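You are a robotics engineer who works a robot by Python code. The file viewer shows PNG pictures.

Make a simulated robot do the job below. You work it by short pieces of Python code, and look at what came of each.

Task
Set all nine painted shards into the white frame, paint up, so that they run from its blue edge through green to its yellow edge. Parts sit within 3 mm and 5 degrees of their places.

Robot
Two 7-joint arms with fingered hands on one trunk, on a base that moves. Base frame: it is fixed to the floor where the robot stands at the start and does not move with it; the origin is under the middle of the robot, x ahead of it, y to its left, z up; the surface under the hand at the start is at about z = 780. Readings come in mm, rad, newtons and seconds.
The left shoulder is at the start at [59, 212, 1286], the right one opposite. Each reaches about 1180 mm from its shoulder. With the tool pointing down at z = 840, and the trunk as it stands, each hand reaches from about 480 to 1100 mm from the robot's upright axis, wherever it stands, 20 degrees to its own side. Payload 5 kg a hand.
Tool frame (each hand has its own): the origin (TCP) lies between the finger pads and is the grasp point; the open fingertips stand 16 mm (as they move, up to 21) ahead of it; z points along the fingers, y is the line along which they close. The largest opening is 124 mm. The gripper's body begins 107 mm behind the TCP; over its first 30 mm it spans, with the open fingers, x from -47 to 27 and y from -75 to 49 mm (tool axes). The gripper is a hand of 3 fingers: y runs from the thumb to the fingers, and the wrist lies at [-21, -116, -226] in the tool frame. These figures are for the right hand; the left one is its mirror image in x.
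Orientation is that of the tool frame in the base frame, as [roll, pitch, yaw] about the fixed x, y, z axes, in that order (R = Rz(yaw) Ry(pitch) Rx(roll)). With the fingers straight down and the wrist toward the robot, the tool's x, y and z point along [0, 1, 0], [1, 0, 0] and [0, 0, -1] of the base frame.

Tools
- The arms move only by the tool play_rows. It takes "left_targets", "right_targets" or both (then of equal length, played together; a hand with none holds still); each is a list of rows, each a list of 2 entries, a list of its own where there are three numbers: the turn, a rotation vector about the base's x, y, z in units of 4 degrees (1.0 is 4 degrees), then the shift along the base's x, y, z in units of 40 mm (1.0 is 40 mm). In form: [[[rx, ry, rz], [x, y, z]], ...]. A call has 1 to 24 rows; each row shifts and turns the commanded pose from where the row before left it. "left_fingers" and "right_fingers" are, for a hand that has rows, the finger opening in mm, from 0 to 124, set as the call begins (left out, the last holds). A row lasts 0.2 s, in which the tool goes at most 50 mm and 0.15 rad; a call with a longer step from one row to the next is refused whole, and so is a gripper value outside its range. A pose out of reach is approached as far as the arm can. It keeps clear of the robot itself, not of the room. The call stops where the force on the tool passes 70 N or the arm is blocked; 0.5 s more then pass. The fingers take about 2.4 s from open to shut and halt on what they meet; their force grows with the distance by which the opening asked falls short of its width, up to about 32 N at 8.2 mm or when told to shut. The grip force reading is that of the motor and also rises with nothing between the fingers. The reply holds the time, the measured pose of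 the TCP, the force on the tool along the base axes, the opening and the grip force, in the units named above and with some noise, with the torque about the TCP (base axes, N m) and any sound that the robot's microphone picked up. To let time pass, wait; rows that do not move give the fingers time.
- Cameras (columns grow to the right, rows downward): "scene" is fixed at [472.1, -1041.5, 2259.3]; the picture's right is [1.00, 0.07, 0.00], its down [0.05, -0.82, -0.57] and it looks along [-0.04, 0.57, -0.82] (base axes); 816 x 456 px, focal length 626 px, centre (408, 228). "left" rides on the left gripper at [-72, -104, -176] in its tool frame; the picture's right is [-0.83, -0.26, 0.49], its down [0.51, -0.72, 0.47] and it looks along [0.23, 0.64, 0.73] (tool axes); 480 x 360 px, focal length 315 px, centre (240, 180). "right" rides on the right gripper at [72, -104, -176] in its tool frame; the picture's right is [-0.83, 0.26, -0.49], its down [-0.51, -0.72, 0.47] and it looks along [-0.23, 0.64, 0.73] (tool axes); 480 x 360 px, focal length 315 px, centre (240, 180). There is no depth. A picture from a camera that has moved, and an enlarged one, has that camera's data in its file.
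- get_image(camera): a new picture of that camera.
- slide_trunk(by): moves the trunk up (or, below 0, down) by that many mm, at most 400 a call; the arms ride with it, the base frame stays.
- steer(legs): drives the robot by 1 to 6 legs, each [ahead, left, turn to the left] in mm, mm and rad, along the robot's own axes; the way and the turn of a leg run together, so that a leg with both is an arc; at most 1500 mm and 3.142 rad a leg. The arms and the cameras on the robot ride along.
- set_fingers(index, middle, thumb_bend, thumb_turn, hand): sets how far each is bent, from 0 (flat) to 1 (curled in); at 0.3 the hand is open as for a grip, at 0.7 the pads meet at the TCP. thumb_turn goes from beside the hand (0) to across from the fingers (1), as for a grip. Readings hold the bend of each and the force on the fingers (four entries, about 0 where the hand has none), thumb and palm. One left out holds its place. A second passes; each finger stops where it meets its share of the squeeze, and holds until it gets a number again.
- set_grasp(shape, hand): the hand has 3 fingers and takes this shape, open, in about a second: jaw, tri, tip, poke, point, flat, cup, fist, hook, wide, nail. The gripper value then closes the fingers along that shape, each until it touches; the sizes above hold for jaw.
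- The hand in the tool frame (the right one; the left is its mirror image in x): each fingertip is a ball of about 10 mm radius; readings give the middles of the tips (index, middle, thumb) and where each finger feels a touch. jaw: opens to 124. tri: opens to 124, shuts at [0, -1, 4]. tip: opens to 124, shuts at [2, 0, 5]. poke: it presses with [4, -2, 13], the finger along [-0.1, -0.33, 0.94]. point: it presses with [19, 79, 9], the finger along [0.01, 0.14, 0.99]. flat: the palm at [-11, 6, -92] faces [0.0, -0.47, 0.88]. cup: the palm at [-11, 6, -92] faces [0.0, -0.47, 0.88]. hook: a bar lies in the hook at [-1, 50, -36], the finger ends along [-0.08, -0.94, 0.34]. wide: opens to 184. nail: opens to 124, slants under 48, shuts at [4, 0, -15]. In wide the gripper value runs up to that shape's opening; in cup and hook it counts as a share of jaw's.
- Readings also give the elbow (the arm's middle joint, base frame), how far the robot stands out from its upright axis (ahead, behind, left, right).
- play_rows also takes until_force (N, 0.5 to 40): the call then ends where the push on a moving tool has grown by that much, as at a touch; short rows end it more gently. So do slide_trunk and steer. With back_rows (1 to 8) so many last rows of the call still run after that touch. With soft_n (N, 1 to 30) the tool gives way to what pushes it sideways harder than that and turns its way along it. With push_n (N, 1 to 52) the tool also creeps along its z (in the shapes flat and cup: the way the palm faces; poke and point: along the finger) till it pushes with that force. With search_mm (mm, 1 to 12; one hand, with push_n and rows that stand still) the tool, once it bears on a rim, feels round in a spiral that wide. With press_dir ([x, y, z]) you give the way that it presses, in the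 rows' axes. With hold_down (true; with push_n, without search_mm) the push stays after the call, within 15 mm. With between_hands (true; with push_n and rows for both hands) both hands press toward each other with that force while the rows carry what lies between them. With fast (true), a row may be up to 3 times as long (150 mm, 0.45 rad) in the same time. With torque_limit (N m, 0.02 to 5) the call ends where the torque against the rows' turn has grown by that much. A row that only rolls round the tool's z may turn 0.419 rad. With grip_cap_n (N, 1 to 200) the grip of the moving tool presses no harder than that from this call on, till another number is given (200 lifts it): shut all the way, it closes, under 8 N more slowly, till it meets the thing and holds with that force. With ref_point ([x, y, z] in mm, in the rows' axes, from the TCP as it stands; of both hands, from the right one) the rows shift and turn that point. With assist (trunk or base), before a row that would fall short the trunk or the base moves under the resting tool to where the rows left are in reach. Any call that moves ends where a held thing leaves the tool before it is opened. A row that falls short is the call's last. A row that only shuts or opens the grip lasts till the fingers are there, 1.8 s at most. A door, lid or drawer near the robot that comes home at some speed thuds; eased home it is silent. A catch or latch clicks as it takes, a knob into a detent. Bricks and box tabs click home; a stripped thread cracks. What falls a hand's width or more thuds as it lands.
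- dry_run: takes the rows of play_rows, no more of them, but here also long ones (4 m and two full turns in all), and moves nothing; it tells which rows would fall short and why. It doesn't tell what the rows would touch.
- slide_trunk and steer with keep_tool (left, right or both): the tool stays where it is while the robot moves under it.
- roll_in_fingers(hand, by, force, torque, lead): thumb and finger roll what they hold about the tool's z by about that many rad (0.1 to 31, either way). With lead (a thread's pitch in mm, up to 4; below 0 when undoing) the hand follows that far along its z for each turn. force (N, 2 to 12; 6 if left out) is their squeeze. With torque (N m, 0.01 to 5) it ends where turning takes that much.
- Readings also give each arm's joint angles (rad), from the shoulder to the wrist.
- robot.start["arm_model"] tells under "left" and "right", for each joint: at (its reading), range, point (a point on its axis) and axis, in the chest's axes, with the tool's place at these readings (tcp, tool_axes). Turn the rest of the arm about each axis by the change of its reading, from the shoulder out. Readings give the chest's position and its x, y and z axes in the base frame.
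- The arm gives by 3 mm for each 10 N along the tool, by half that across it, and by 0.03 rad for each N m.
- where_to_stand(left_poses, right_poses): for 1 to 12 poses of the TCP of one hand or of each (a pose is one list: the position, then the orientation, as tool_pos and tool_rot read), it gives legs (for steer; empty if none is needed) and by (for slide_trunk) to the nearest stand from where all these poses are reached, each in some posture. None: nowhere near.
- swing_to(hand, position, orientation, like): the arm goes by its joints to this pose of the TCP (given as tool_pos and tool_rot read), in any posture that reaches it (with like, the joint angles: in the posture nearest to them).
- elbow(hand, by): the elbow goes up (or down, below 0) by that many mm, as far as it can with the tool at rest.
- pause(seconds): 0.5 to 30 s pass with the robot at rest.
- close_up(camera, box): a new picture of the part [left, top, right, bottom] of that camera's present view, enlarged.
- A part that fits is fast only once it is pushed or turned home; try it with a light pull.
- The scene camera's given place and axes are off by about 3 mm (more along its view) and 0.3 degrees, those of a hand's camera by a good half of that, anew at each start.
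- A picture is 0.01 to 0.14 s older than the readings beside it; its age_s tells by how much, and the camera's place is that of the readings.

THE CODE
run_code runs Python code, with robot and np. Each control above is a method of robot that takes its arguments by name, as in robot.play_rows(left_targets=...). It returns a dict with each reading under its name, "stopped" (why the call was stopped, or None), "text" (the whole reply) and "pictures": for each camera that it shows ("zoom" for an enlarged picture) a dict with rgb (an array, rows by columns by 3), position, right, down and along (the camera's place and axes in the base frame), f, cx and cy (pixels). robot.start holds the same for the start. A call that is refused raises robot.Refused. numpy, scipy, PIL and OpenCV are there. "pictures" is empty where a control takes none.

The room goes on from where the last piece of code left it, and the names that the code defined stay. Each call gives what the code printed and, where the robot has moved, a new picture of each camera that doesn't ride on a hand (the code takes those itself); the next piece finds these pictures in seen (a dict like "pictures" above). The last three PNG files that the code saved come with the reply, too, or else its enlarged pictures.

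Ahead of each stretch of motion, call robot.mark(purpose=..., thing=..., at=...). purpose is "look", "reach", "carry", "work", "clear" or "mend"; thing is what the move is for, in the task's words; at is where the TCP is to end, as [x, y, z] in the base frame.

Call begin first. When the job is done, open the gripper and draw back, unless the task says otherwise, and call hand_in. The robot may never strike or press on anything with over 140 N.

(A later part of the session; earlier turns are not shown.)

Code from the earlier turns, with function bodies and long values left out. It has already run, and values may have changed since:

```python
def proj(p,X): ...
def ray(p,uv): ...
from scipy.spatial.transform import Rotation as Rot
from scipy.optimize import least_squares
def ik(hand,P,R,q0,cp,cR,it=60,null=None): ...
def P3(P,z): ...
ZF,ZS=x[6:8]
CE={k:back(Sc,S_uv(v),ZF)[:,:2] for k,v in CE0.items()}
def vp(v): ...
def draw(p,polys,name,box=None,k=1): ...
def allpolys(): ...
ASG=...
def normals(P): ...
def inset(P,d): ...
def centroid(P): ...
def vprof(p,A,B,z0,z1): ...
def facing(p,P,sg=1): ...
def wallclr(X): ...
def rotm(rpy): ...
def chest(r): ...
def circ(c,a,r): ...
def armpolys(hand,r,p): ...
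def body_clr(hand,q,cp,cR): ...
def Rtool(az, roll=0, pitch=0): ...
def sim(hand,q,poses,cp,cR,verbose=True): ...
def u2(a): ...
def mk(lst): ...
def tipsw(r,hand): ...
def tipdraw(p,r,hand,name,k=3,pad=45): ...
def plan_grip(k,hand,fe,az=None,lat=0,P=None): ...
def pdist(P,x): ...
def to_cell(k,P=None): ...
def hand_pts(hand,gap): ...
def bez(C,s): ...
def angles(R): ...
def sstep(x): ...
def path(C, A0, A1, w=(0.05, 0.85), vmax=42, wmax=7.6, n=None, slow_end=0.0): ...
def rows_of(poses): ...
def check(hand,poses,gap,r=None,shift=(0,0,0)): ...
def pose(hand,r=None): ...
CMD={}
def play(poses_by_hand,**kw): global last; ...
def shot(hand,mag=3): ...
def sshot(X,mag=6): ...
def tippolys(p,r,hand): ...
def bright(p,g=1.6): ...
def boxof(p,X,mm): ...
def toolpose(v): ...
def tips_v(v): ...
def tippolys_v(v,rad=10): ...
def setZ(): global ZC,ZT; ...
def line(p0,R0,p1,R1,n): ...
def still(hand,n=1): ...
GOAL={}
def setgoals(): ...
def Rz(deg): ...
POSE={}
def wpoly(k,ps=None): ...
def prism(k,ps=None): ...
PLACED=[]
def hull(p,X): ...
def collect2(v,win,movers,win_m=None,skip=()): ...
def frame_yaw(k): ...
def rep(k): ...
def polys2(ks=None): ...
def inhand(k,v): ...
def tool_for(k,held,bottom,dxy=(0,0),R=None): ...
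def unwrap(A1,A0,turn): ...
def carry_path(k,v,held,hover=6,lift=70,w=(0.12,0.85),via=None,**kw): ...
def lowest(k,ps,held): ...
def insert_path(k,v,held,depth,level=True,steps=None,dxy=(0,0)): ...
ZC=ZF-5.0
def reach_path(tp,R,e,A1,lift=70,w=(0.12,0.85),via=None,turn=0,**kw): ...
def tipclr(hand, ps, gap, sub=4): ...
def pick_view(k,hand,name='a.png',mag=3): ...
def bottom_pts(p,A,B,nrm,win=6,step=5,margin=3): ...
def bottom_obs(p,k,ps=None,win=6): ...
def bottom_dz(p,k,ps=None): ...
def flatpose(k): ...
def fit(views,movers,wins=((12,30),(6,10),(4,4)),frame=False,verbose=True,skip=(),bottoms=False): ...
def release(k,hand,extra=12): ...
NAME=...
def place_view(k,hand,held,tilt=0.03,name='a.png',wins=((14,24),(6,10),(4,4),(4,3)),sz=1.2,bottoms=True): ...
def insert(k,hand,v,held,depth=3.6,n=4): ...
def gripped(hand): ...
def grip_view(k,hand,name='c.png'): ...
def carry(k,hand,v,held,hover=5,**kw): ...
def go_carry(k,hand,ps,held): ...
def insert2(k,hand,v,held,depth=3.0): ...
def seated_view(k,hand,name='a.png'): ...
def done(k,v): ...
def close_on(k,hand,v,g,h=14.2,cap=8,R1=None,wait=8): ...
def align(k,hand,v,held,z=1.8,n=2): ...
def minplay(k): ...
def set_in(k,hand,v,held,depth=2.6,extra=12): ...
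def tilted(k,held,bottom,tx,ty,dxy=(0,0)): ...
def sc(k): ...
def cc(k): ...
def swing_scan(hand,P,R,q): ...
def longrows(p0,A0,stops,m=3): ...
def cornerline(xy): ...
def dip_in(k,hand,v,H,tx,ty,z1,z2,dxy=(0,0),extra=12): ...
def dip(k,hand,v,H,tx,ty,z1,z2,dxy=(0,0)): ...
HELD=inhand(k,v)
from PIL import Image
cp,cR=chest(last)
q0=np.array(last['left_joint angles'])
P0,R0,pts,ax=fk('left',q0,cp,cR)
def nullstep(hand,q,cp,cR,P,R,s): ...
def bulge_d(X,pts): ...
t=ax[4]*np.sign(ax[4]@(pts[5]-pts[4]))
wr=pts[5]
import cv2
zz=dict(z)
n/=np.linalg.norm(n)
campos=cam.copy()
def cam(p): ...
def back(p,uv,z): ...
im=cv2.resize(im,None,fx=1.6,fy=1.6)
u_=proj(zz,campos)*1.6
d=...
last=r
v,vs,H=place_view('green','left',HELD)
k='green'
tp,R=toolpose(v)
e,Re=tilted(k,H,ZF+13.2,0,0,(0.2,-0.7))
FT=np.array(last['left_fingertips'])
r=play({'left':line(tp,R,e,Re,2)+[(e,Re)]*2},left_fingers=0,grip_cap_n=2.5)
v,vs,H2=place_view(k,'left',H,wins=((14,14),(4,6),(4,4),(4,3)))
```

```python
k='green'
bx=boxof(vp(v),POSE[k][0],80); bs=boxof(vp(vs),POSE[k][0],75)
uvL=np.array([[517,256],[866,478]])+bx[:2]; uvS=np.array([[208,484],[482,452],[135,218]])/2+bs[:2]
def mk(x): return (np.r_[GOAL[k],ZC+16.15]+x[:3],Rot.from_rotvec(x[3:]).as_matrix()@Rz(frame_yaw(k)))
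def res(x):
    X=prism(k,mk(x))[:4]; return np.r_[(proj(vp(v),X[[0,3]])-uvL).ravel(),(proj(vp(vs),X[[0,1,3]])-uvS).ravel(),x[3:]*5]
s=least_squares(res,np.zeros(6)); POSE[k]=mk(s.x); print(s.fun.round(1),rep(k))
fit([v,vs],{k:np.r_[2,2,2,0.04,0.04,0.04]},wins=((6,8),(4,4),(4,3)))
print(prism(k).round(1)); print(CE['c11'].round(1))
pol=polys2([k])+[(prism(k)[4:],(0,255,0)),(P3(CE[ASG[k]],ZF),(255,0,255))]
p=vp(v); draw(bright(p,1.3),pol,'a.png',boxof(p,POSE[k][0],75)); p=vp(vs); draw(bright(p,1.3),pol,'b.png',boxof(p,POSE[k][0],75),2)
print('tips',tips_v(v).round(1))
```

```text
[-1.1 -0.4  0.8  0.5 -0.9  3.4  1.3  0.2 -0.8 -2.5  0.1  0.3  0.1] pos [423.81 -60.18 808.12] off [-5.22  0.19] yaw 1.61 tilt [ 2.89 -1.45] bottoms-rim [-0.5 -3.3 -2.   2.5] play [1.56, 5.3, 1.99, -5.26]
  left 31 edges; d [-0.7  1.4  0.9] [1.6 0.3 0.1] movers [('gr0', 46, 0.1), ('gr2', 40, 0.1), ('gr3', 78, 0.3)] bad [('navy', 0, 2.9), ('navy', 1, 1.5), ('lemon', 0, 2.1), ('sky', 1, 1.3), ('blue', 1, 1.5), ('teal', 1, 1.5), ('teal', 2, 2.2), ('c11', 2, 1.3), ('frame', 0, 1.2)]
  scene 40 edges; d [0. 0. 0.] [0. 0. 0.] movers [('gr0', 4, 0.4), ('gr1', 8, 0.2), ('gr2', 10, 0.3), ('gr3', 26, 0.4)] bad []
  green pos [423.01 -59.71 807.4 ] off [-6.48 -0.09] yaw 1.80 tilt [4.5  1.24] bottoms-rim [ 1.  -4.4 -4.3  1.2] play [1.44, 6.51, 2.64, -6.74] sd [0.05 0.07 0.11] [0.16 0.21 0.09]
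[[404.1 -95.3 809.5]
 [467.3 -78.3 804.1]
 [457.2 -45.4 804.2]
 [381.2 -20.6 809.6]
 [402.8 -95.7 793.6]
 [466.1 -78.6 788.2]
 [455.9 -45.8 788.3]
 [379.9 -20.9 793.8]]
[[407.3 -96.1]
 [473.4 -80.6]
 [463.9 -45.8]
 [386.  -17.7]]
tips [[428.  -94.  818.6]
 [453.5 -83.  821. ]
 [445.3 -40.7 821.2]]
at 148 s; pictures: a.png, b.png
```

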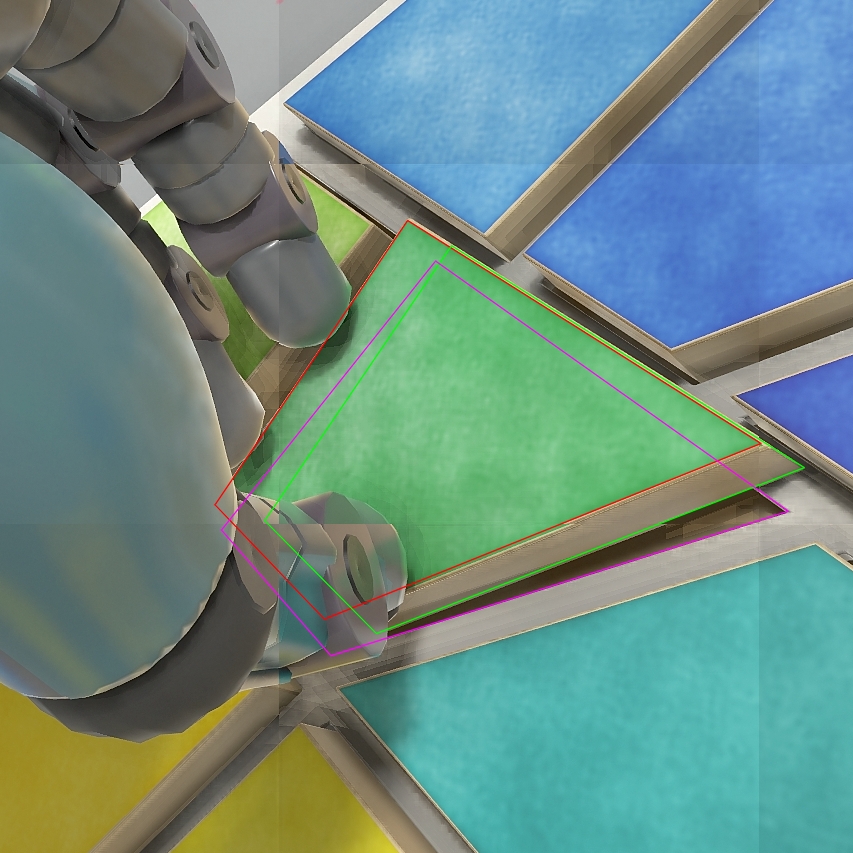

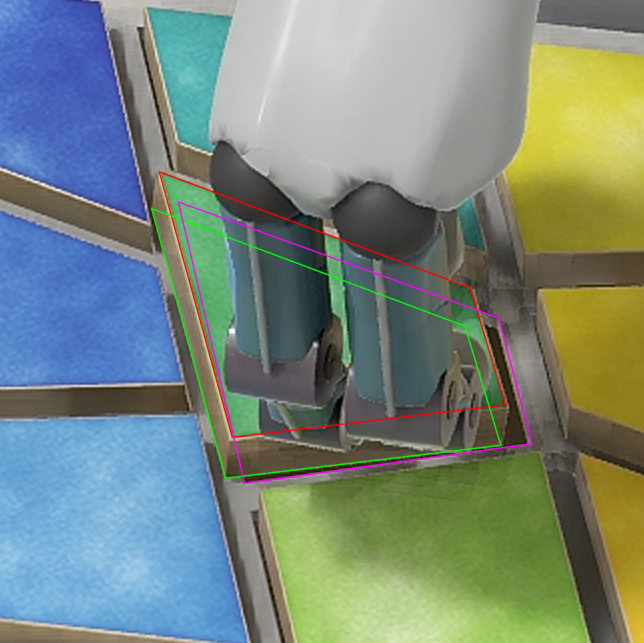

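```python
tp,R=toolpose(v); A0=angles(R); print(A0)
GAP=40; FT=np.array([[-8.2,GAP/2+9.8,5.2],[16,GAP/2+10,5.1],[0.2,-GAP/2-11.7,4.0]])
X=prism(k); a3,b3=X[3],X[0]; s3=(-52.5-a3[1])/(b3[1]-a3[1]); cpt=a3+(b3-a3)*s3; n3=np.array([0.956,0.293,0]); print('contact',cpt)
for pit in (-4.5,3.5):
    R1=Rtool(A0[0],A0[1],pit); print(pit,((FT-FT[2])@R1.T).round(1))
pit=[p_ for p_ in (-4.5,3.5) if ((FT-FT[2])@Rtool(A0[0],A0[1],p_).T)[0,2]>0][0]
R1=Rtool(A0[0],A0[1],pit); th=cpt-n3*12.0; th[2]=ZC+16.15+12.3+2.2
e=th-R1@FT[2]; print(e,(e-tp).round(1),(e+FT@R1.T).round(1))
ps=path([tp,tp+[0,0,16],tp+[-10,-2,16],e+[0,0,18],e+[0,0,14],e],A0,np.array([A0[0],A0[1],pit]),vmax=22,slow_end=0.5)
for p_,R_ in ps: print(p_.round(1),(p_+FT@R_.T).round(1).tolist())
check('left',ps,GAP); print(tipclr('left',ps,GAP))
cp,cR=chest(last); q=np.array(last['left_joint angles'])
for p_,R_ in ps: q,_,pts=ik('left',p_,R_,q,cp,cR)
cpos=ps[-1][0]+R1@[-72,-104,-176]; tt=(pts[5]-pts[4])/np.linalg.norm(pts[5]-pts[4]); d=cpos-pts[5]; print(round(d@tt),round(np.linalg.norm(d-(d@tt)*tt)))
print(robot.dry_run(left_targets=rows_of(ps))['text'].split('\n')[0])
```

```text
[-100.34735077   -4.73768226   -0.90444232]
contact [390.94606349 -52.5        809.57126671]
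-4.5 [[-19.6 -58.8   2.9]
 [  4.1 -63.4   5. ]
 [  0.    0.    0. ]]
3.5 [[-18.8 -58.9  -5.6]
 [  4.8 -63.4  -3.5]
 [  0.    0.    0. ]]
[373.13202234 -86.66374193 824.68407063] [-67.5 -19.2   0.7] [[ 359.9 -114.9  821.2]
 [ 383.6 -119.4  823.3]
 [ 379.5  -56.   818.2]]
[440.6 -67.4 824. ] [[427.6, -95.4, 818.6], [451.3, -100.0, 820.7], [446.8, -36.4, 819.6]]
[439.9 -67.6 829.1] [[426.9, -95.6, 823.7], [450.6, -100.1, 825.8], [446.2, -36.6, 824.6]]
[428.2 -70.7 837.2] [[415.1, -98.8, 832.2], [438.8, -103.3, 834.3], [434.4, -39.8, 832.4]]
[410.8 -75.6 839.5] [[397.7, -103.8, 835.0], [421.4, -108.3, 837.1], [417.1, -44.8, 834.0]]
[393.3 -80.7 839.3] [[380.1, -108.9, 835.4], [403.8, -113.4, 837.6], [399.6, -50.0, 833.3]]
[378.  -85.2 835.9] [[364.8, -113.4, 832.4], [388.5, -117.9, 834.5], [384.3, -54.6, 829.5]]
[373.2 -86.6 828. ] [[360.0, -114.8, 824.5], [383.7, -119.4, 826.6], [379.5, -56.0, 821.6]]
[373.1 -86.7 824.7] [[359.9, -114.9, 821.2], [383.6, -119.4, 823.3], [379.5, -56.0, 818.2]]
left rows 7 max step 18.2 1.1 err 0 {'el': 18, 'bul': 89, 'wr': 166, 'cam': 198, 'hand': 209} elbow [ -6. 208. 979.] [ 0.85  0.76 -0.48  1.7   1.55 -1.48 -1.3 ]
{'green': 3.5, 'sky': 7.4, 'lime': 6.8, 'blue': 4.2, 'teal': 8.2}
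-91 55
every row is in reach
at 149 s; pictures: scene
```

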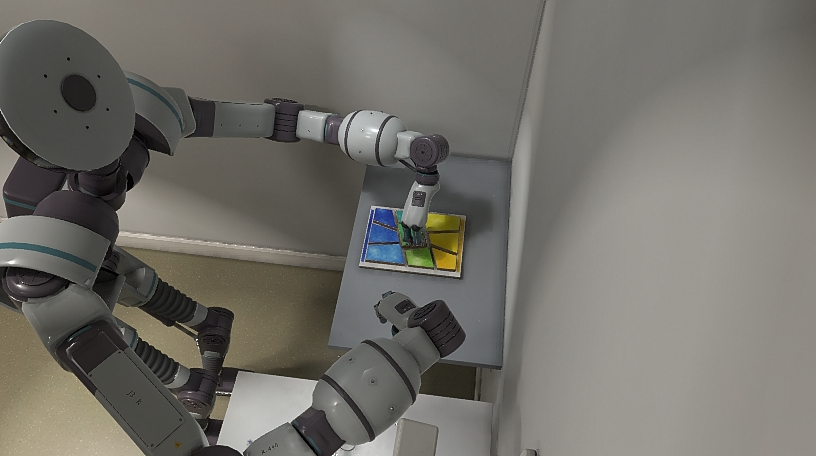

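```python
def trial(az,rol,pit,show=False):
    R1=Rtool(az,rol,pit); e=th-R1@FT[2]
    ps=path([tp,tp+[0,0,16],tp+[-10,-2,16],e+[0,0,18],e+[0,0,14],e],A0,np.array([az,rol,pit]),vmax=22,slow_end=0.5)
    q=np.array(last['left_joint angles']); w=999
    for p_,R_ in ps: q,_,pts=ik('left',p_,R_,q,cp,cR); w=min(w,body_clr('left',q,cp,cR)['el'])
    cpos=ps[-1][0]+R1@[-72,-104,-176]; tt=(pts[5]-pts[4])/np.linalg.norm(pts[5]-pts[4]); d=cpos-pts[5]
    print(az,rol,pit,'el',w,pts[3].round(),'cam',round(d@tt),round(np.linalg.norm(d-(d@tt)*tt)),(e+FT@R1.T).round().tolist()); return ps
for az in (-100,-108,-115):
    for rol in (-4.7,0,-10):
        for pit in (-4.5,-8): trial(az,rol,pit)
```

```text
-100 -4.7 -4.5 el 18 [ -7. 208. 979.] cam -91 55 [[360.0, -115.0, 821.0], [384.0, -119.0, 823.0], [379.0, -56.0, 818.0]]
-100 -4.7 -8 el 19 [-10. 206. 976.] cam -91 55 [[360.0, -115.0, 825.0], [384.0, -119.0, 827.0], [379.0, -56.0, 818.0]]
-100 0 -4.5 el 25 [  9. 200. 981.] cam -94 50 [[361.0, -115.0, 822.0], [384.0, -119.0, 822.0], [379.0, -56.0, 818.0]]
-100 0 -8 el 26 [  5. 199. 978.] cam -94 50 [[361.0, -115.0, 826.0], [384.0, -119.0, 826.0], [379.0, -56.0, 818.0]]
-100 -10 -4.5 el 11 [-25. 216. 977.] cam -87 61 [[360.0, -115.0, 820.0], [383.0, -119.0, 825.0], [379.0, -56.0, 818.0]]
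-100 -10 -8 el 13 [-28. 214. 974.] cam -87 61 [[359.0, -114.0, 824.0], [383.0, -119.0, 828.0], [379.0, -56.0, 818.0]]
-108 -4.7 -4.5 el 22 [  6. 203. 983.] cam -95 48 [[352.0, -112.0, 821.0], [375.0, -119.0, 823.0], [379.0, -56.0, 818.0]]
-108 -4.7 -8 el 24 [  5. 201. 980.] cam -95 47 [[352.0, -111.0, 825.0], [375.0, -119.0, 827.0], [379.0, -56.0, 818.0]]
-108 0 -4.5 el 29 [ 22. 195. 985.] cam -98 42 [[353.0, -112.0, 822.0], [375.0, -119.0, 822.0], [379.0, -56.0, 818.0]]
-108 0 -8 el 31 [ 20. 193. 982.] cam -98 41 [[353.0, -111.0, 826.0], [376.0, -119.0, 826.0], [379.0, -56.0, 818.0]]
-108 -10 -4.5 el 14 [-12. 212. 980.] cam -91 55 [[352.0, -112.0, 820.0], [375.0, -119.0, 825.0], [379.0, -56.0, 818.0]]
-108 -10 -8 el 17 [-13. 210. 977.] cam -92 54 [[352.0, -111.0, 824.0], [374.0, -119.0, 828.0], [379.0, -56.0, 818.0]]
-115 -4.7 -4.5 el 25 [ 17. 199. 986.] cam -97 43 [[346.0, -108.0, 821.0], [367.0, -118.0, 823.0], [379.0, -56.0, 818.0]]
-115 -4.7 -8 el 28 [ 17. 197. 983.] cam -98 42 [[346.0, -108.0, 825.0], [367.0, -118.0, 827.0], [379.0, -56.0, 818.0]]
-115 0 -4.5 el 33 [ 33. 190. 989.] cam -100 36 [[346.0, -108.0, 822.0], [368.0, -119.0, 822.0], [379.0, -56.0, 818.0]]
-115 0 -8 el 35 [ 33. 188. 986.] cam -100 35 [[346.0, -108.0, 826.0], [368.0, -118.0, 826.0], [379.0, -56.0, 818.0]]
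-115 -10 -4.5 el 17 [ -1. 208. 983.] cam -94 51 [[345.0, -108.0, 820.0], [367.0, -118.0, 825.0], [379.0, -56.0, 818.0]]
-115 -10 -8 el 20 [ -0. 205. 981.] cam -94 50 [[345.0, -107.0, 824.0], [367.0, -118.0, 828.0], [379.0, -56.0, 818.0]]
at 149 s; pictures: none, as the robot has not moved
```

```python
zz=robot.close_up(camera='scene',box=[110,190,370,300])['pictures']['zoom']
im=np.ascontiguousarray(zz['rgb'].astype(np.uint8)); im=cv2.resize(im,None,fx=1.6,fy=1.6)
for x_ in range(-700,400,100):
    y_=259+(716-x_)*0.0626
    for dy,col in ((0,(255,0,0)),(-30,(0,0,255)),(30,(0,255,0))):
        u_=proj(zz,[x_,y_+dy,0])*1.6; cv2.circle(im,(int(u_[0]),int(u_[1])),2,col,-1)
Image.fromarray(im).save('a.png')
```

```text
at 149 s; pictures: a.png
```

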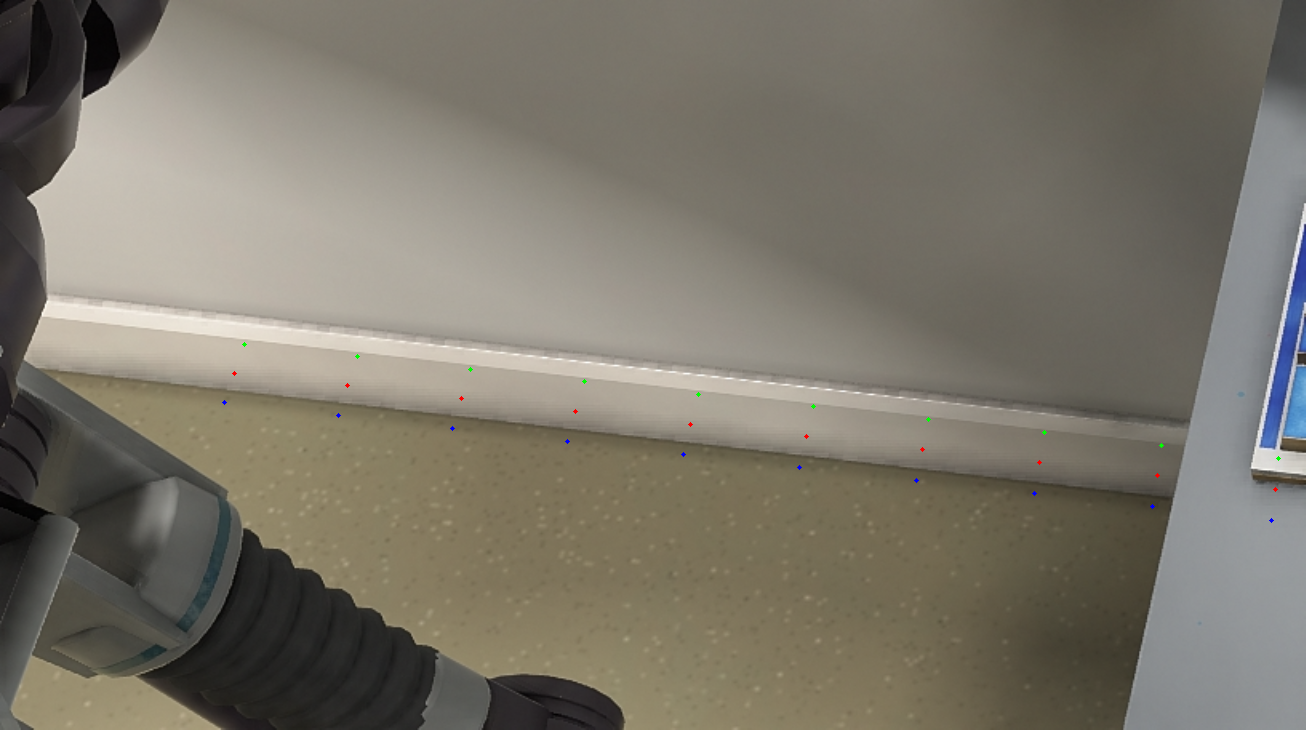

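```python
th[2]=ZC+16.15+12.3+2.8
ps=trial(-100.3,-2.5,-4.5); print(tipclr('left',ps,GAP))
robot.mark(purpose='mend',thing=NAME['green'],at=ps[-1][0].tolist())
r=play({'left':ps},left_fingers=GAP,grip_cap_n=8)
print(r.get('left_touch'), body_clr('left',np.array(r['left_joint angles']),*chest(r)))
v=shot('left',4); vs=sshot([430,-65,795])
fit([v],{},wins=((14,14),(4,4)),verbose=False)
fit([v,vs],{k:np.r_[1,1,1,0.02,0.02,0.02]},wins=((6,8),(4,4),(4,3)))
print('tips',tips_v(v).round(1)); print(prism(k).round(1))
pol=polys2([k])+[(prism(k)[4:],(0,255,0)),(P3(CE[ASG[k]],ZF),(255,0,255))]+tippolys_v(v,9)
p=vp(v); draw(bright(p,1.3),pol,'a.png',boxof(p,POSE[k][0]+[-25,0,0],75)); p=vp(vs); draw(bright(p,1.3),pol,'b.png',boxof(p,POSE[k][0],75),2)
```

```text
-100.3 -2.5 -4.5 el 21 [  1. 204. 980.] cam -93 53 [[360.0, -115.0, 822.0], [384.0, -119.0, 823.0], [379.0, -56.0, 819.0]]
{'green': 3.5, 'sky': 8.3, 'lime': 6.8, 'blue': 4.8, 'teal': 8.2}
left pos [373.5 -85.9 825.3] err [ 0.1  0.8 -0. ] ang [-100.1   -2.5   -4.2] rot err [ 0.33 -0.08  0.23] F [-0.5, 0.3, -0.5] gap 38.4 grip 0.1
   tips [[-8.7, 29.9, 4.9], [14.8, 30.2, 5.6], [0.5, -31.0, 4.3]] bend [0.57, 0.57, 0.58, 1.0] ff [0.0, 0.0, 0.1, 0.0, 0.0, 0.0] elbow [0.8, 207.4, 979.5] q [0.866, 0.756, -0.487, 1.691, 1.552, -1.51, -1.272]
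stopped: None ['time: 150.5', "left joints allow a turn about the tool's z of: [2.269, -3.665]"]
None {'el': 21, 'bul': 93, 'wr': 178, 'cam': 213}
  left 23 edges; d [-1.1  1.2  0. ] [ 0.6  2.7 -0.2] movers [('gr0', 16, 0.2), ('gr1', 11, 0.2), ('gr3', 41, 0.2)] bad [('navy', 0, 3.0), ('lime', 1, 1.2), ('blue', 2, 1.7), ('c01', 2, 2.1), ('frame', 0, 1.5)]
  scene 38 edges; d [0. 0. 0.] [0. 0. 0.] movers [('gr0', 26, 0.1), ('gr1', 11, 0.4), ('gr2', 26, 0.3), ('gr3', 19, 0.3)] bad []
  green pos [422.54 -56.84 807.01] off [-7.05  2.68] yaw -0.68 tilt [4.78 0.94] bottoms-rim [ 0.6 -5.  -4.8  1. ] play [4.9, 7.21, 0.23, -5.23] sd [0.07 0.13 0.26] [0.34 0.34 0.19]
tips [[ 359.8 -115.2  821.8]
 [ 382.9 -119.7  822.1]
 [ 379.8  -57.   818.3]]
[[402.1 -91.6 809.1]
 [466.  -77.3 803.5]
 [457.3 -44.  803.7]
 [382.4 -16.  809.5]
 [400.8 -91.9 793.2]
 [464.7 -77.6 787.6]
 [456.  -44.3 787.8]
 [381.1 -16.2 793.6]]
at 151 s; pictures: scene, a.png, b.png
```

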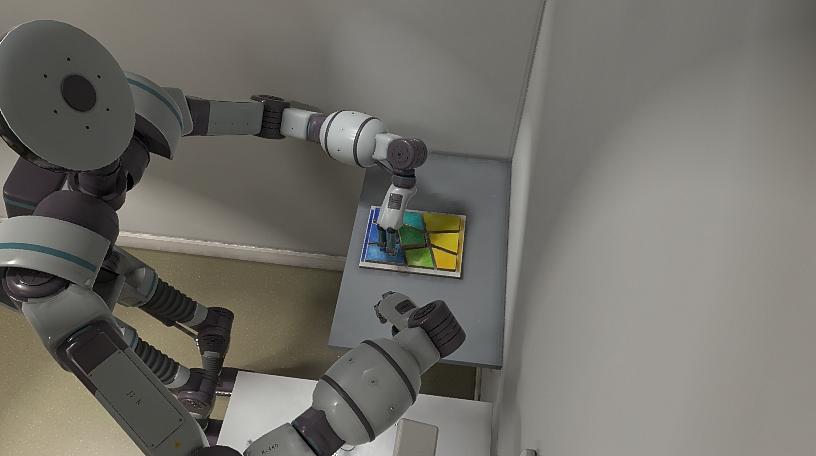

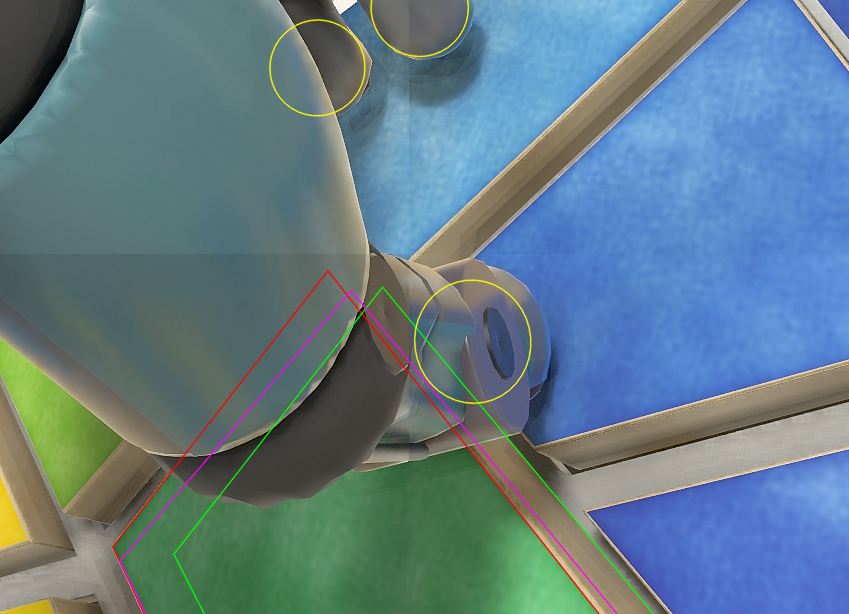

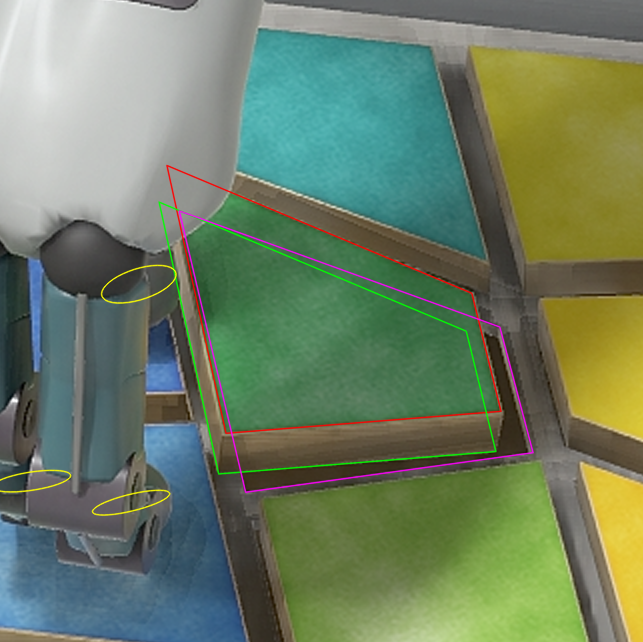

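```python
tp,R=toolpose(v); e=tp+[15.8,-2.8,-0.4]
robot.mark(purpose='mend',thing=NAME['green'],at=e.tolist())
r=play({'left':line(tp,R,e,R,5)},until_force=4)
print(r.get('left_touch'))
v=shot('left',4); vs=sshot([430,-65,795])
p=vp(vs); draw(bright(p,1.3),[(P3(CE[ASG[k]],ZF),(255,0,255))],'b.png',boxof(p,POSE[k][0],75),2)
old=POSE[k]; POSE[k]=(np.r_[GOAL[k],ZC+16.15],Rz(frame_yaw(k)))
fit([v],{},wins=((14,14),(4,4)),verbose=False)
fit([v,vs],{k:np.r_[1.5,1.5,1.5,0.03,0.03,0.02]},wins=((6,8),(4,4),(4,3)))
print('tips',tips_v(v).round(1))
pol=polys2([k])+[(P3(CE[ASG[k]],ZF),(255,0,255))]
p=vp(v); draw(bright(p,1.3),pol,'a.png',boxof(p,POSE[k][0]+[-15,0,0],85)); p=vp(vs); draw(bright(p,1.3),pol,'c.png',boxof(p,POSE[k][0],75),2)
```

```text
left pos [387.6 -88.2 824.5] err [-1.8  1.6  0. ] ang [-100.1   -2.5   -4.2] rot err [0.02 0.01 0.05] F [-1.9, 0.1, -0.6] gap 39.3 grip 0.0
   tips [[-8.7, 29.9, 4.9], [14.8, 30.2, 5.6], [-2.8, -29.6, 4.5]] bend [0.57, 0.57, 0.57, 1.0] ff [0.0, 0.1, 0.1, 0.0, 2.9, 0.1] elbow [12.7, 194.7, 980.7] q [0.897, 0.733, -0.499, 1.648, 1.543, -1.518, -1.283]
stopped: None ['time: 152.0', "left joints allow a turn about the tool's z of: [2.094, -3.665]"]
[None, None, [5.6, -34.4, 12.9]]
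  left 29 edges; d [-1.9  1.1  0.9] [ 0.7  0.6 -0.1] movers [('gr0', 11, 0.1), ('gr1', 16, 0.1), ('gr2', 13, 0.1), ('gr3', 39, 0.1)] bad [('navy', 0, 3.4), ('navy', 1, 1.7), ('navy', 3, 1.9), ('sky', 1, 1.5), ('blue', 1, 1.9), ('blue', 2, 1.4), ('c01', 2, 1.7), ('frame', 0, 1.4), ('frame', 1, 1.8)]
  scene 37 edges; d [0. 0. 0.] [0. 0. 0.] movers [('gr0', 26, 0.1), ('gr1', 11, 0.2), ('gr2', 22, 0.1), ('gr3', 12, 0.1)] bad []
  green pos [429.71 -58.97 806.3 ] off [0.4  0.54] yaw -0.18 tilt [3.83 1.09] bottoms-rim [-0.4 -5.  -5.  -0.5] play [1.4, 0.58, 0.22, 1.6] sd [0.06 0.05 0.11] [0.26 0.17 0.05]
tips [[ 374.6 -117.6  820.8]
 [ 397.7 -122.   821.2]
 [ 390.9  -60.2  817.1]]
at 152 s; pictures: scene, b.png, a.png, c.png
```

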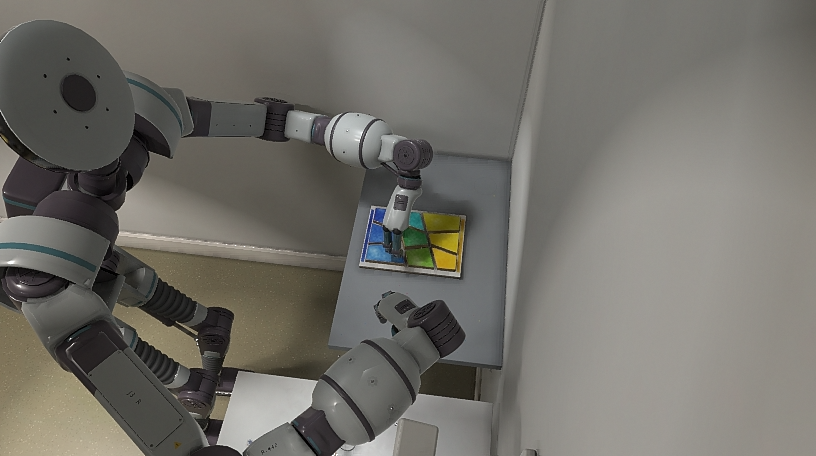

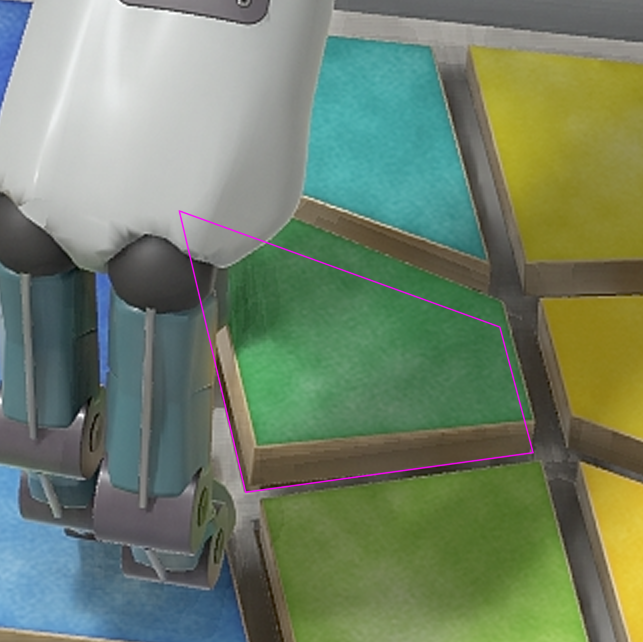

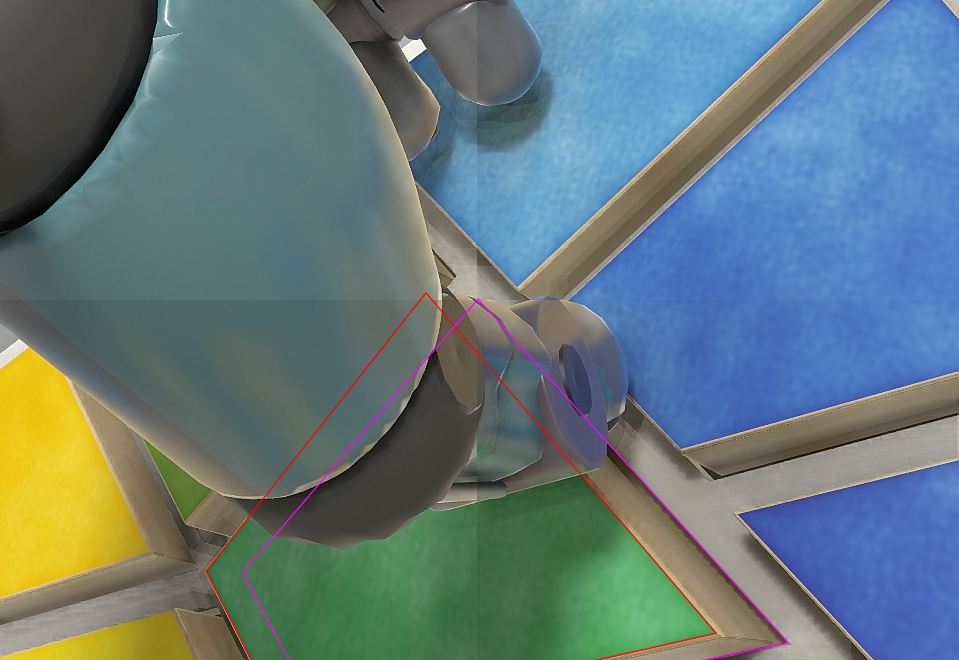

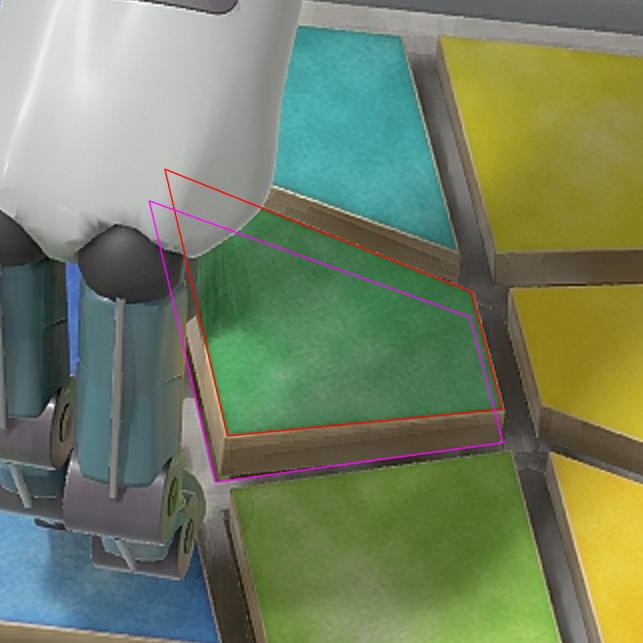

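```python
tp,R=toolpose(v); e=tp+[-7,-1,1.8]
robot.mark(purpose='clear',thing=NAME['green'],at=e.tolist())
r=play({'left':[(tp,R),(tp+[-3,-0.4,0.3],R),(e,R)]})
print(r.get('left_touch'))
v=shot('left',4); vs=sshot([430,-65,795])
POSE[k]=(np.r_[GOAL[k],ZC+16.15],Rz(frame_yaw(k)))
fit([v],{},wins=((14,14),(4,4)),verbose=False)
fit([v,vs],{k:np.r_[1.5,1.5,1.5,0.03,0.03,0.02]},wins=((6,8),(4,4),(4,3)))
pol=polys2([k])+[(P3(CE[ASG[k]],ZF),(255,0,255))]
p=vp(v); draw(bright(p,1.3),pol,'a.png',boxof(p,POSE[k][0]+[-15,0,0],85)); p=vp(vs); draw(bright(p,1.3),pol,'c.png',boxof(p,POSE[k][0],75),2)
```

```text
left pos [382.4 -90.8 826.1] err [ 1.1 -0.5  0.4] ang [-100.1   -2.6   -4.2] rot err [ 0.07 -0.08 -0.17] F [-0.3, -0.1, 0.3] gap 40.2 grip 0.0
   tips [[-8.7, 29.9, 4.9], [14.8, 30.2, 5.6], [3.1, -32.5, 4.9]] bend [0.57, 0.57, 0.56, 1.0] ff [0.1, 0.0, 0.0, 0.0, 0.0, 0.0] elbow [10.1, 201.1, 981.7] q [0.887, 0.74, -0.496, 1.67, 1.545, -1.515, -1.272]
stopped: None ['time: 152.9', "left joints allow a turn about the tool's z of: [2.269, -3.665]"]
None
  left 25 edges; d [-1.6  2.   0.1] [ 0.6  1.8 -1.5] movers [('gr0', 11, 0.2), ('gr1', 11, 0.2), ('gr3', 40, 0.1)] bad [('navy', 0, 1.2), ('navy', 3, 1.4), ('sky', 1, 1.7), ('lime', 1, 1.3), ('blue', 1, 2.4), ('blue', 2, 2.3), ('frame', 0, 1.6), ('frame', 1, 1.8)]
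  scene 36 edges; d [0. 0. 0.] [0. 0. 0.] movers [('gr0', 26, 0.1), ('gr1', 11, 0.3), ('gr2', 25, 0.2), ('gr3', 13, 0.2)] bad []
  green pos [428.47 -59.33 803.66] off [0.34 0.49] yaw -0.27 tilt [-0.3  -0.02] bottoms-rim [-5.2 -4.9 -4.9 -5.3] play [1.29, 0.57, 0.21, 1.38] sd [0.06 0.15 0.3 ] [0.34 0.46 0.19]
at 153 s; pictures: scene, a.png, c.png
```

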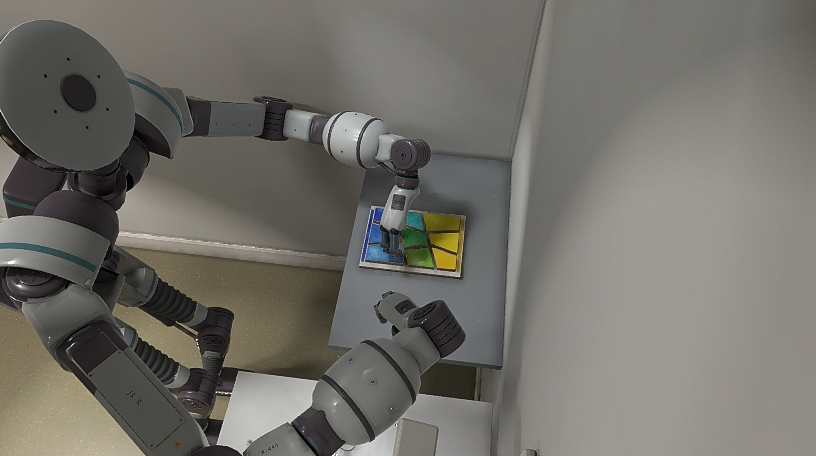

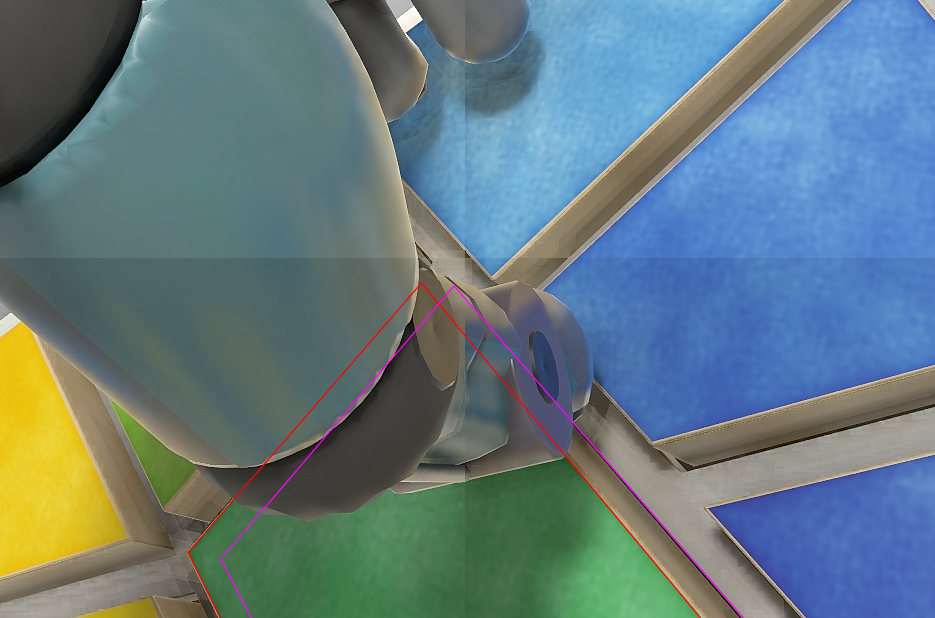

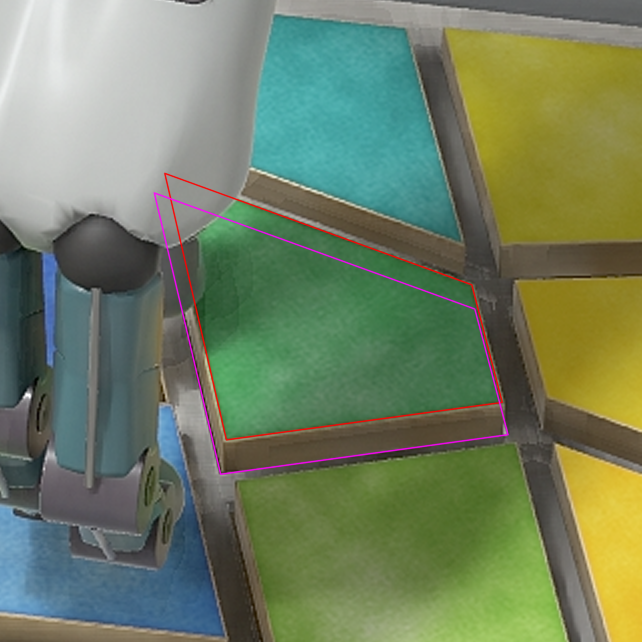

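```python
PLACED.append('green') if 'green' not in PLACED else None
tp,R=pose('left',last); A0=angles(R); cp,cR=chest(last)
def ret(e,A1,w=(0.15,1.0)):
    e=np.array(e,float); ps=path([tp,tp+[2,0,45],tp+[0,0,90]+(e-tp)*[0.3,0.1,0],e],A0,np.array(A1,float),w=w)
    q=np.array(last['left_joint angles']); cl=[]; cc=[]
    for p_,R_ in ps:
        q,_,pts=ik('left',p_,R_,q,cp,cR); cl.append(min(body_clr('left',q,cp,cR).values()))
        tt=(pts[5]-pts[4])/np.linalg.norm(pts[5]-pts[4]); d=p_+R_@[-72,-104,-176]-pts[5]; cc.append((round(d@tt),round(np.linalg.norm(d-(d@tt)*tt))))
    print(e,A1,cl,pts[3].round(),cc[-1]); return ps
for e in ((400,-70,1000),(440,-50,1000),(480,-40,980),(440,0,1000)):
    for A1 in ((-100,0,0),(-70,0,0),(-45,0,0)): ret(e,A1)
```

```text
[ 400.  -70. 1000.] (-100, 0, 0) [27, 26, 22, 18, 16, 14, 13, 12] [  72.  210. 1047.] (-98, 42)
[ 400.  -70. 1000.] (-70, 0, 0) [27, 25, 20, 13, 6, 0, -5, -9, -10] [  27.  236. 1037.] (-65, 84)
[ 400.  -70. 1000.] (-45, 0, 0) [27, 25, 20, 13, 6, 1, -4, -9, -12, -15, -17, -17] [1.000e+00 2.440e+02 1.028e+03] (-24, 104)
[ 440.  -50. 1000.] (-100, 0, 0) [27, 26, 22, 21, 21, 21, 22, 22] [  95.  198. 1058.] (-101, 35)
[ 440.  -50. 1000.] (-70, 0, 0) [27, 26, 22, 17, 12, 8, 4, 1, -1, -1] [  49.  225. 1043.] (-71, 79)
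[ 440.  -50. 1000.] (-45, 0, 0) [27, 26, 21, 15, 9, 4, 0, -4, -7, -9, -10, -10] [  22.  236. 1033.] (-31, 102)
[480. -40. 980.] (-100, 0, 0) [27, 26, 24, 25, 28, 33, 37, 39] [ 116.  180. 1062.] (-102, 29)
[480. -40. 980.] (-70, 0, 0) [27, 26, 23, 20, 17, 15, 14, 13, 14, 14] [  70.  207. 1042.] (-76, 75)
[480. -40. 980.] (-45, 0, 0) [27, 26, 22, 17, 13, 10, 7, 5, 3, 3, 4, 4] [  41.  220. 1028.] (-36, 100)
[ 440.    0. 1000.] (-100, 0, 0) [27, 26, 22, 18, 14, 11, 8, 6, 5] [  81.  217. 1068.] (-103, 28)
[ 440.    0. 1000.] (-70, 0, 0) [27, 26, 21, 14, 7, 0, -6, -12, -17, -19] [  32.  244. 1054.] (-76, 74)
[ 440.    0. 1000.] (-45, 0, 0) [27, 26, 21, 14, 7, 1, -5, -11, -16, -20, -25, -28, -29] [1.000e+00 2.570e+02 1.046e+03] (-37, 100)
at 153 s; pictures: none, as the robot has not moved
```

```python
for e in ((400,-130,980),(440,-100,990),(470,-70,990),(360,-170,980)):
    for A1 in ((-95,-3,-4),(-90,0,-10),(-85,0,-15)): ret(e,A1,w=(0.3,1.0))
```

```text
[ 400. -130.  980.] (-95, -3, -4) [27, 26, 22, 21, 23, 27, 29] [  65.  192. 1018.] (-89, 57)
[ 400. -130.  980.] (-90, 0, -10) [27, 26, 23, 21, 21, 23, 26, 28] [  52.  195. 1008.] (-85, 64)
[ 400. -130.  980.] (-85, 0, -15) [27, 26, 22, 21, 20, 20, 22, 23] [ 30. 200. 997.] (-79, 71)
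[ 440. -100.  990.] (-95, -3, -4) [27, 26, 23, 23, 24, 27, 31, 33] [  86.  187. 1034.] (-94, 50)
[ 440. -100.  990.] (-90, 0, -10) [27, 26, 23, 23, 25, 27, 31, 32] [  75.  189. 1024.] (-90, 56)
[ 440. -100.  990.] (-85, 0, -15) [27, 26, 23, 23, 23, 24, 25, 26, 27] [  55.  195. 1011.] (-85, 64)
[470. -70. 990.] (-95, -3, -4) [27, 26, 24, 24, 26, 29, 33, 35] [  98.  185. 1045.] (-97, 43)
[470. -70. 990.] (-90, 0, -10) [27, 26, 24, 25, 27, 30, 33, 34] [  89.  186. 1036.] (-94, 49)
[470. -70. 990.] (-85, 0, -15) [27, 26, 24, 24, 25, 26, 27, 29, 30] [  71.  191. 1023.] (-90, 57)
[ 360. -170.  980.] (-95, -3, -4) [27, 26, 22, 20, 21, 24, 30, 33] [  55.  190. 1006.] (-83, 66)
[ 360. -170.  980.] (-90, 0, -10) [27, 25, 22, 20, 21, 24, 28, 30] [ 38. 193. 995.] (-78, 72)
[ 360. -170.  980.] (-85, 0, -15) [27, 26, 22, 20, 19, 19, 21, 24, 25] [ 15. 199. 984.] (-72, 78)
at 153 s; pictures: none, as the robot has not moved
```

```python
ps=ret((465,-75,1000),(-88,0,-12),w=(0.3,1.0))
d=robot.dry_run(left_targets=rows_of(ps))['text'].split('\n')[0]; print(d); assert 'every row' in d
print(tipclr('left',ps,60))
robot.mark(purpose='clear',thing=NAME['green'],at=ps[-1][0].tolist())
r=play({'left':ps},left_fingers=100)
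print(body_clr('left',np.array(r['left_joint angles']),*chest(r)))
vs=sshot([430,-65,795]); v=shot('left',4)
fit([v],{},wins=((14,14),(4,4)),verbose=False)
fit([v,vs],{k_:np.r_[1.5,1.5,1.5,0.03,0.03,0.02] for k_ in PLACED},wins=((6,6),(4,4)),frame=True)
p=vp(vs); draw(bright(p,1.3),[],'b.png',boxof(p,np.array([430,-65,795.]),170),1.2)
L=robot.get_image(camera='left')['pictures']['left']; Image.fromarray(L['rgb'].astype(np.uint8)).resize((960,720)).save('a.png')
```

```text
[ 465.  -75. 1000.] (-88, 0, -12) [27, 26, 24, 24, 25, 26, 28, 30, 31] [  82.  189. 1032.] (-92, 54)
every row is in reach
{'green': 8.9, 'sky': 12.0, 'blue': 8.0}
left pos [ 465.1  -74.9 1001.8] err [0.1 0.1 1.8] ang [-88.4   0.3 -12.2] rot err [-0.19  0.34 -0.4 ] F [-0.1, 0.0, 0.8] gap 101.0 grip 0.0
   tips [[-8.2, 58.3, 4.5], [15.1, 59.6, 4.3], [0.4, -61.2, 4.5]] bend [0.38, 0.38, 0.37, 0.99] ff [0.0, 0.0, 0.0, 0.0, 0.0, 0.0] elbow [86.1, 188.3, 1034.6] q [1.133, 0.705, -0.398, 1.548, 1.682, -1.614, -1.021]
stopped: None ['time: 155.0', "left joints allow a turn about the tool's z of: [2.094, -3.665]"]
{'el': 32, 'bul': 67, 'wr': 128, 'cam': 187}
  left 24 edges; d [-2.  -0.3  0.2] [-0.1 -0.3 -0.6] movers [('gr0', 46, 0.1), ('gr1', 17, 0.2), ('gr3', 58, 0.1), ('na0', 20, 0.0), ('ye0', 23, 0.1), ('ye3', 11, 0.2), ('sk0', 79, 0.2), ('sk1', 44, 0.2), ('sk2', 68, 0.1), ('sk3', 27, 0.1), ('li0', 42, 0.2), ('li1', 40, 0.3), ('li2', 45, 0.2), ('li3', 29, 0.3), ('bl0', 60, 0.2), ('bl1', 28, 0.1), ('bl2', 30, 0.1), ('am0', 25, 0.1), ('am1', 4, 0.6), ('am2', 22, 0.3), ('am3', 40, 0.4)] bad []
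  scene 40 edges; d [0. 0. 0.] [0. 0. 0.] movers [('gr0', 26, 0.1), ('gr1', 11, 0.1), ('gr2', 31, 0.1), ('gr3', 26, 0.1), ('na0', 28, 0.1), ('na1', 21, 0.1), ('na2', 18, 0.1), ('na3', 13, 0.1), ('ye0', 31, 0.0), ('ye1', 21, 0.1), ('ye2', 34, 0.1), ('ye3', 11, 0.4), ('le0', 36, 0.0), ('le1', 13, 0.1), ('le2', 28, 0.0), ('le3', 12, 0.1), ('sk0', 45, 0.3), ('sk1', 22, 0.1), ('sk2', 27, 0.2), ('sk3', 16, 0.1), ('li0', 25, 0.4), ('li1', 23, 0.1), ('li2', 26, 0.3), ('li3', 16, 0.0), ('bl0', 35, 0.2), ('bl1', 10, 0.1), ('bl2', 30, 0.1), ('bl3', 22, 0.1), ('te0', 31, 0.0), ('te1', 12, 0.0), ('te2', 27, 0.0), ('te3', 12, 0.0), ('am0', 19, 0.2), ('am1', 14, 0.0), ('am2', 29, 0.3), ('am3', 23, 0.2)] bad []
  lime pos [ 452.57 -124.26  804.1 ] off [ 0.78 -0.39] yaw -0.14 tilt [-0.04  0.16] bottoms-rim [-4.6 -4.5 -4.7 -4.7] play [0.6, 0.34, 1.53, 1.66] sd [0.06 0.09 0.15] [0.2  0.27 0.12]
  amber pos [ 520.58 -126.6   804.24] off [-0.4   0.32] yaw 0.43 tilt [-0.21  0.02] bottoms-rim [-4.6 -4.4 -4.4 -4.7] play [1.2, 1.27, 0.71, 0.39] sd [0.07 0.1  0.17] [0.25 0.36 0.11]
  yellow pos [521.41 -64.86 804.1 ] off [0.07 0.45] yaw -0.03 tilt [0.16 0.47] bottoms-rim [-4.4 -4.4 -5.  -4.7] play [1.47, 1.0, 0.59, 1.23] sd [0.07 0.13 0.22] [0.34 0.43 0.2 ]
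  lemon pos [507.48  -1.7  803.54] off [-0.99  1.2 ] yaw 0.11 tilt [ 0.17 -0.06] bottoms-rim [-5.1 -5.4 -5.3 -5. ] play [2.26, 2.08, -0.17, 0.33] sd [0.1  0.81 1.15] [0.33 0.56 0.37]
  sky pos [ 357.23 -117.71  804.01] off [0.33 0.73] yaw -0.04 tilt [0.06 0.09] bottoms-rim [-4.7 -4.8 -4.8 -4.7] play [1.76, 0.53, 0.33, 1.31] sd [0.06 0.09 0.14] [0.18 0.18 0.09]
  navy pos [344.77   5.18 804.1 ] off [ 0.55 -0.36] yaw -0.60 tilt [-0.01  0.18] bottoms-rim [-4.6 -4.5 -4.7 -4.7] play [0.39, 0.41, 1.07, 1.45] sd [0.1  0.19 0.24] [0.34 0.56 0.21]
  teal pos [418.56   3.14 803.76] off [ 0.77 -0.6 ] yaw 0.15 tilt [0.21 0.26] bottoms-rim [-4.8 -5.  -5.2 -5. ] play [0.69, 0.33, 1.53, 1.54] sd [0.11 0.86 1.2 ] [0.38 0.65 0.28]
  blue pos [343.57 -56.63 804.03] off [-0.39 -0.82] yaw -0.06 tilt [0.12 0.19] bottoms-rim [-4.5 -4.8 -4.8 -4.8] play [0.23, 1.64, 1.9, 0.68] sd [0.07 0.1  0.17] [0.24 0.27 0.12]
  green pos [428.33 -59.63 804.22] off [0.29 0.32] yaw -0.11 tilt [-0.02 -0.28] bottoms-rim [-4.7 -4.6 -4.5 -4.3] play [1.24, 0.68, 0.54, 1.36] sd [0.06 0.1  0.16] [0.32 0.3  0.1 ]
  frame moved [-0.17 -0.05] -0.04
at 155 s; pictures: scene, b.png, a.png
```

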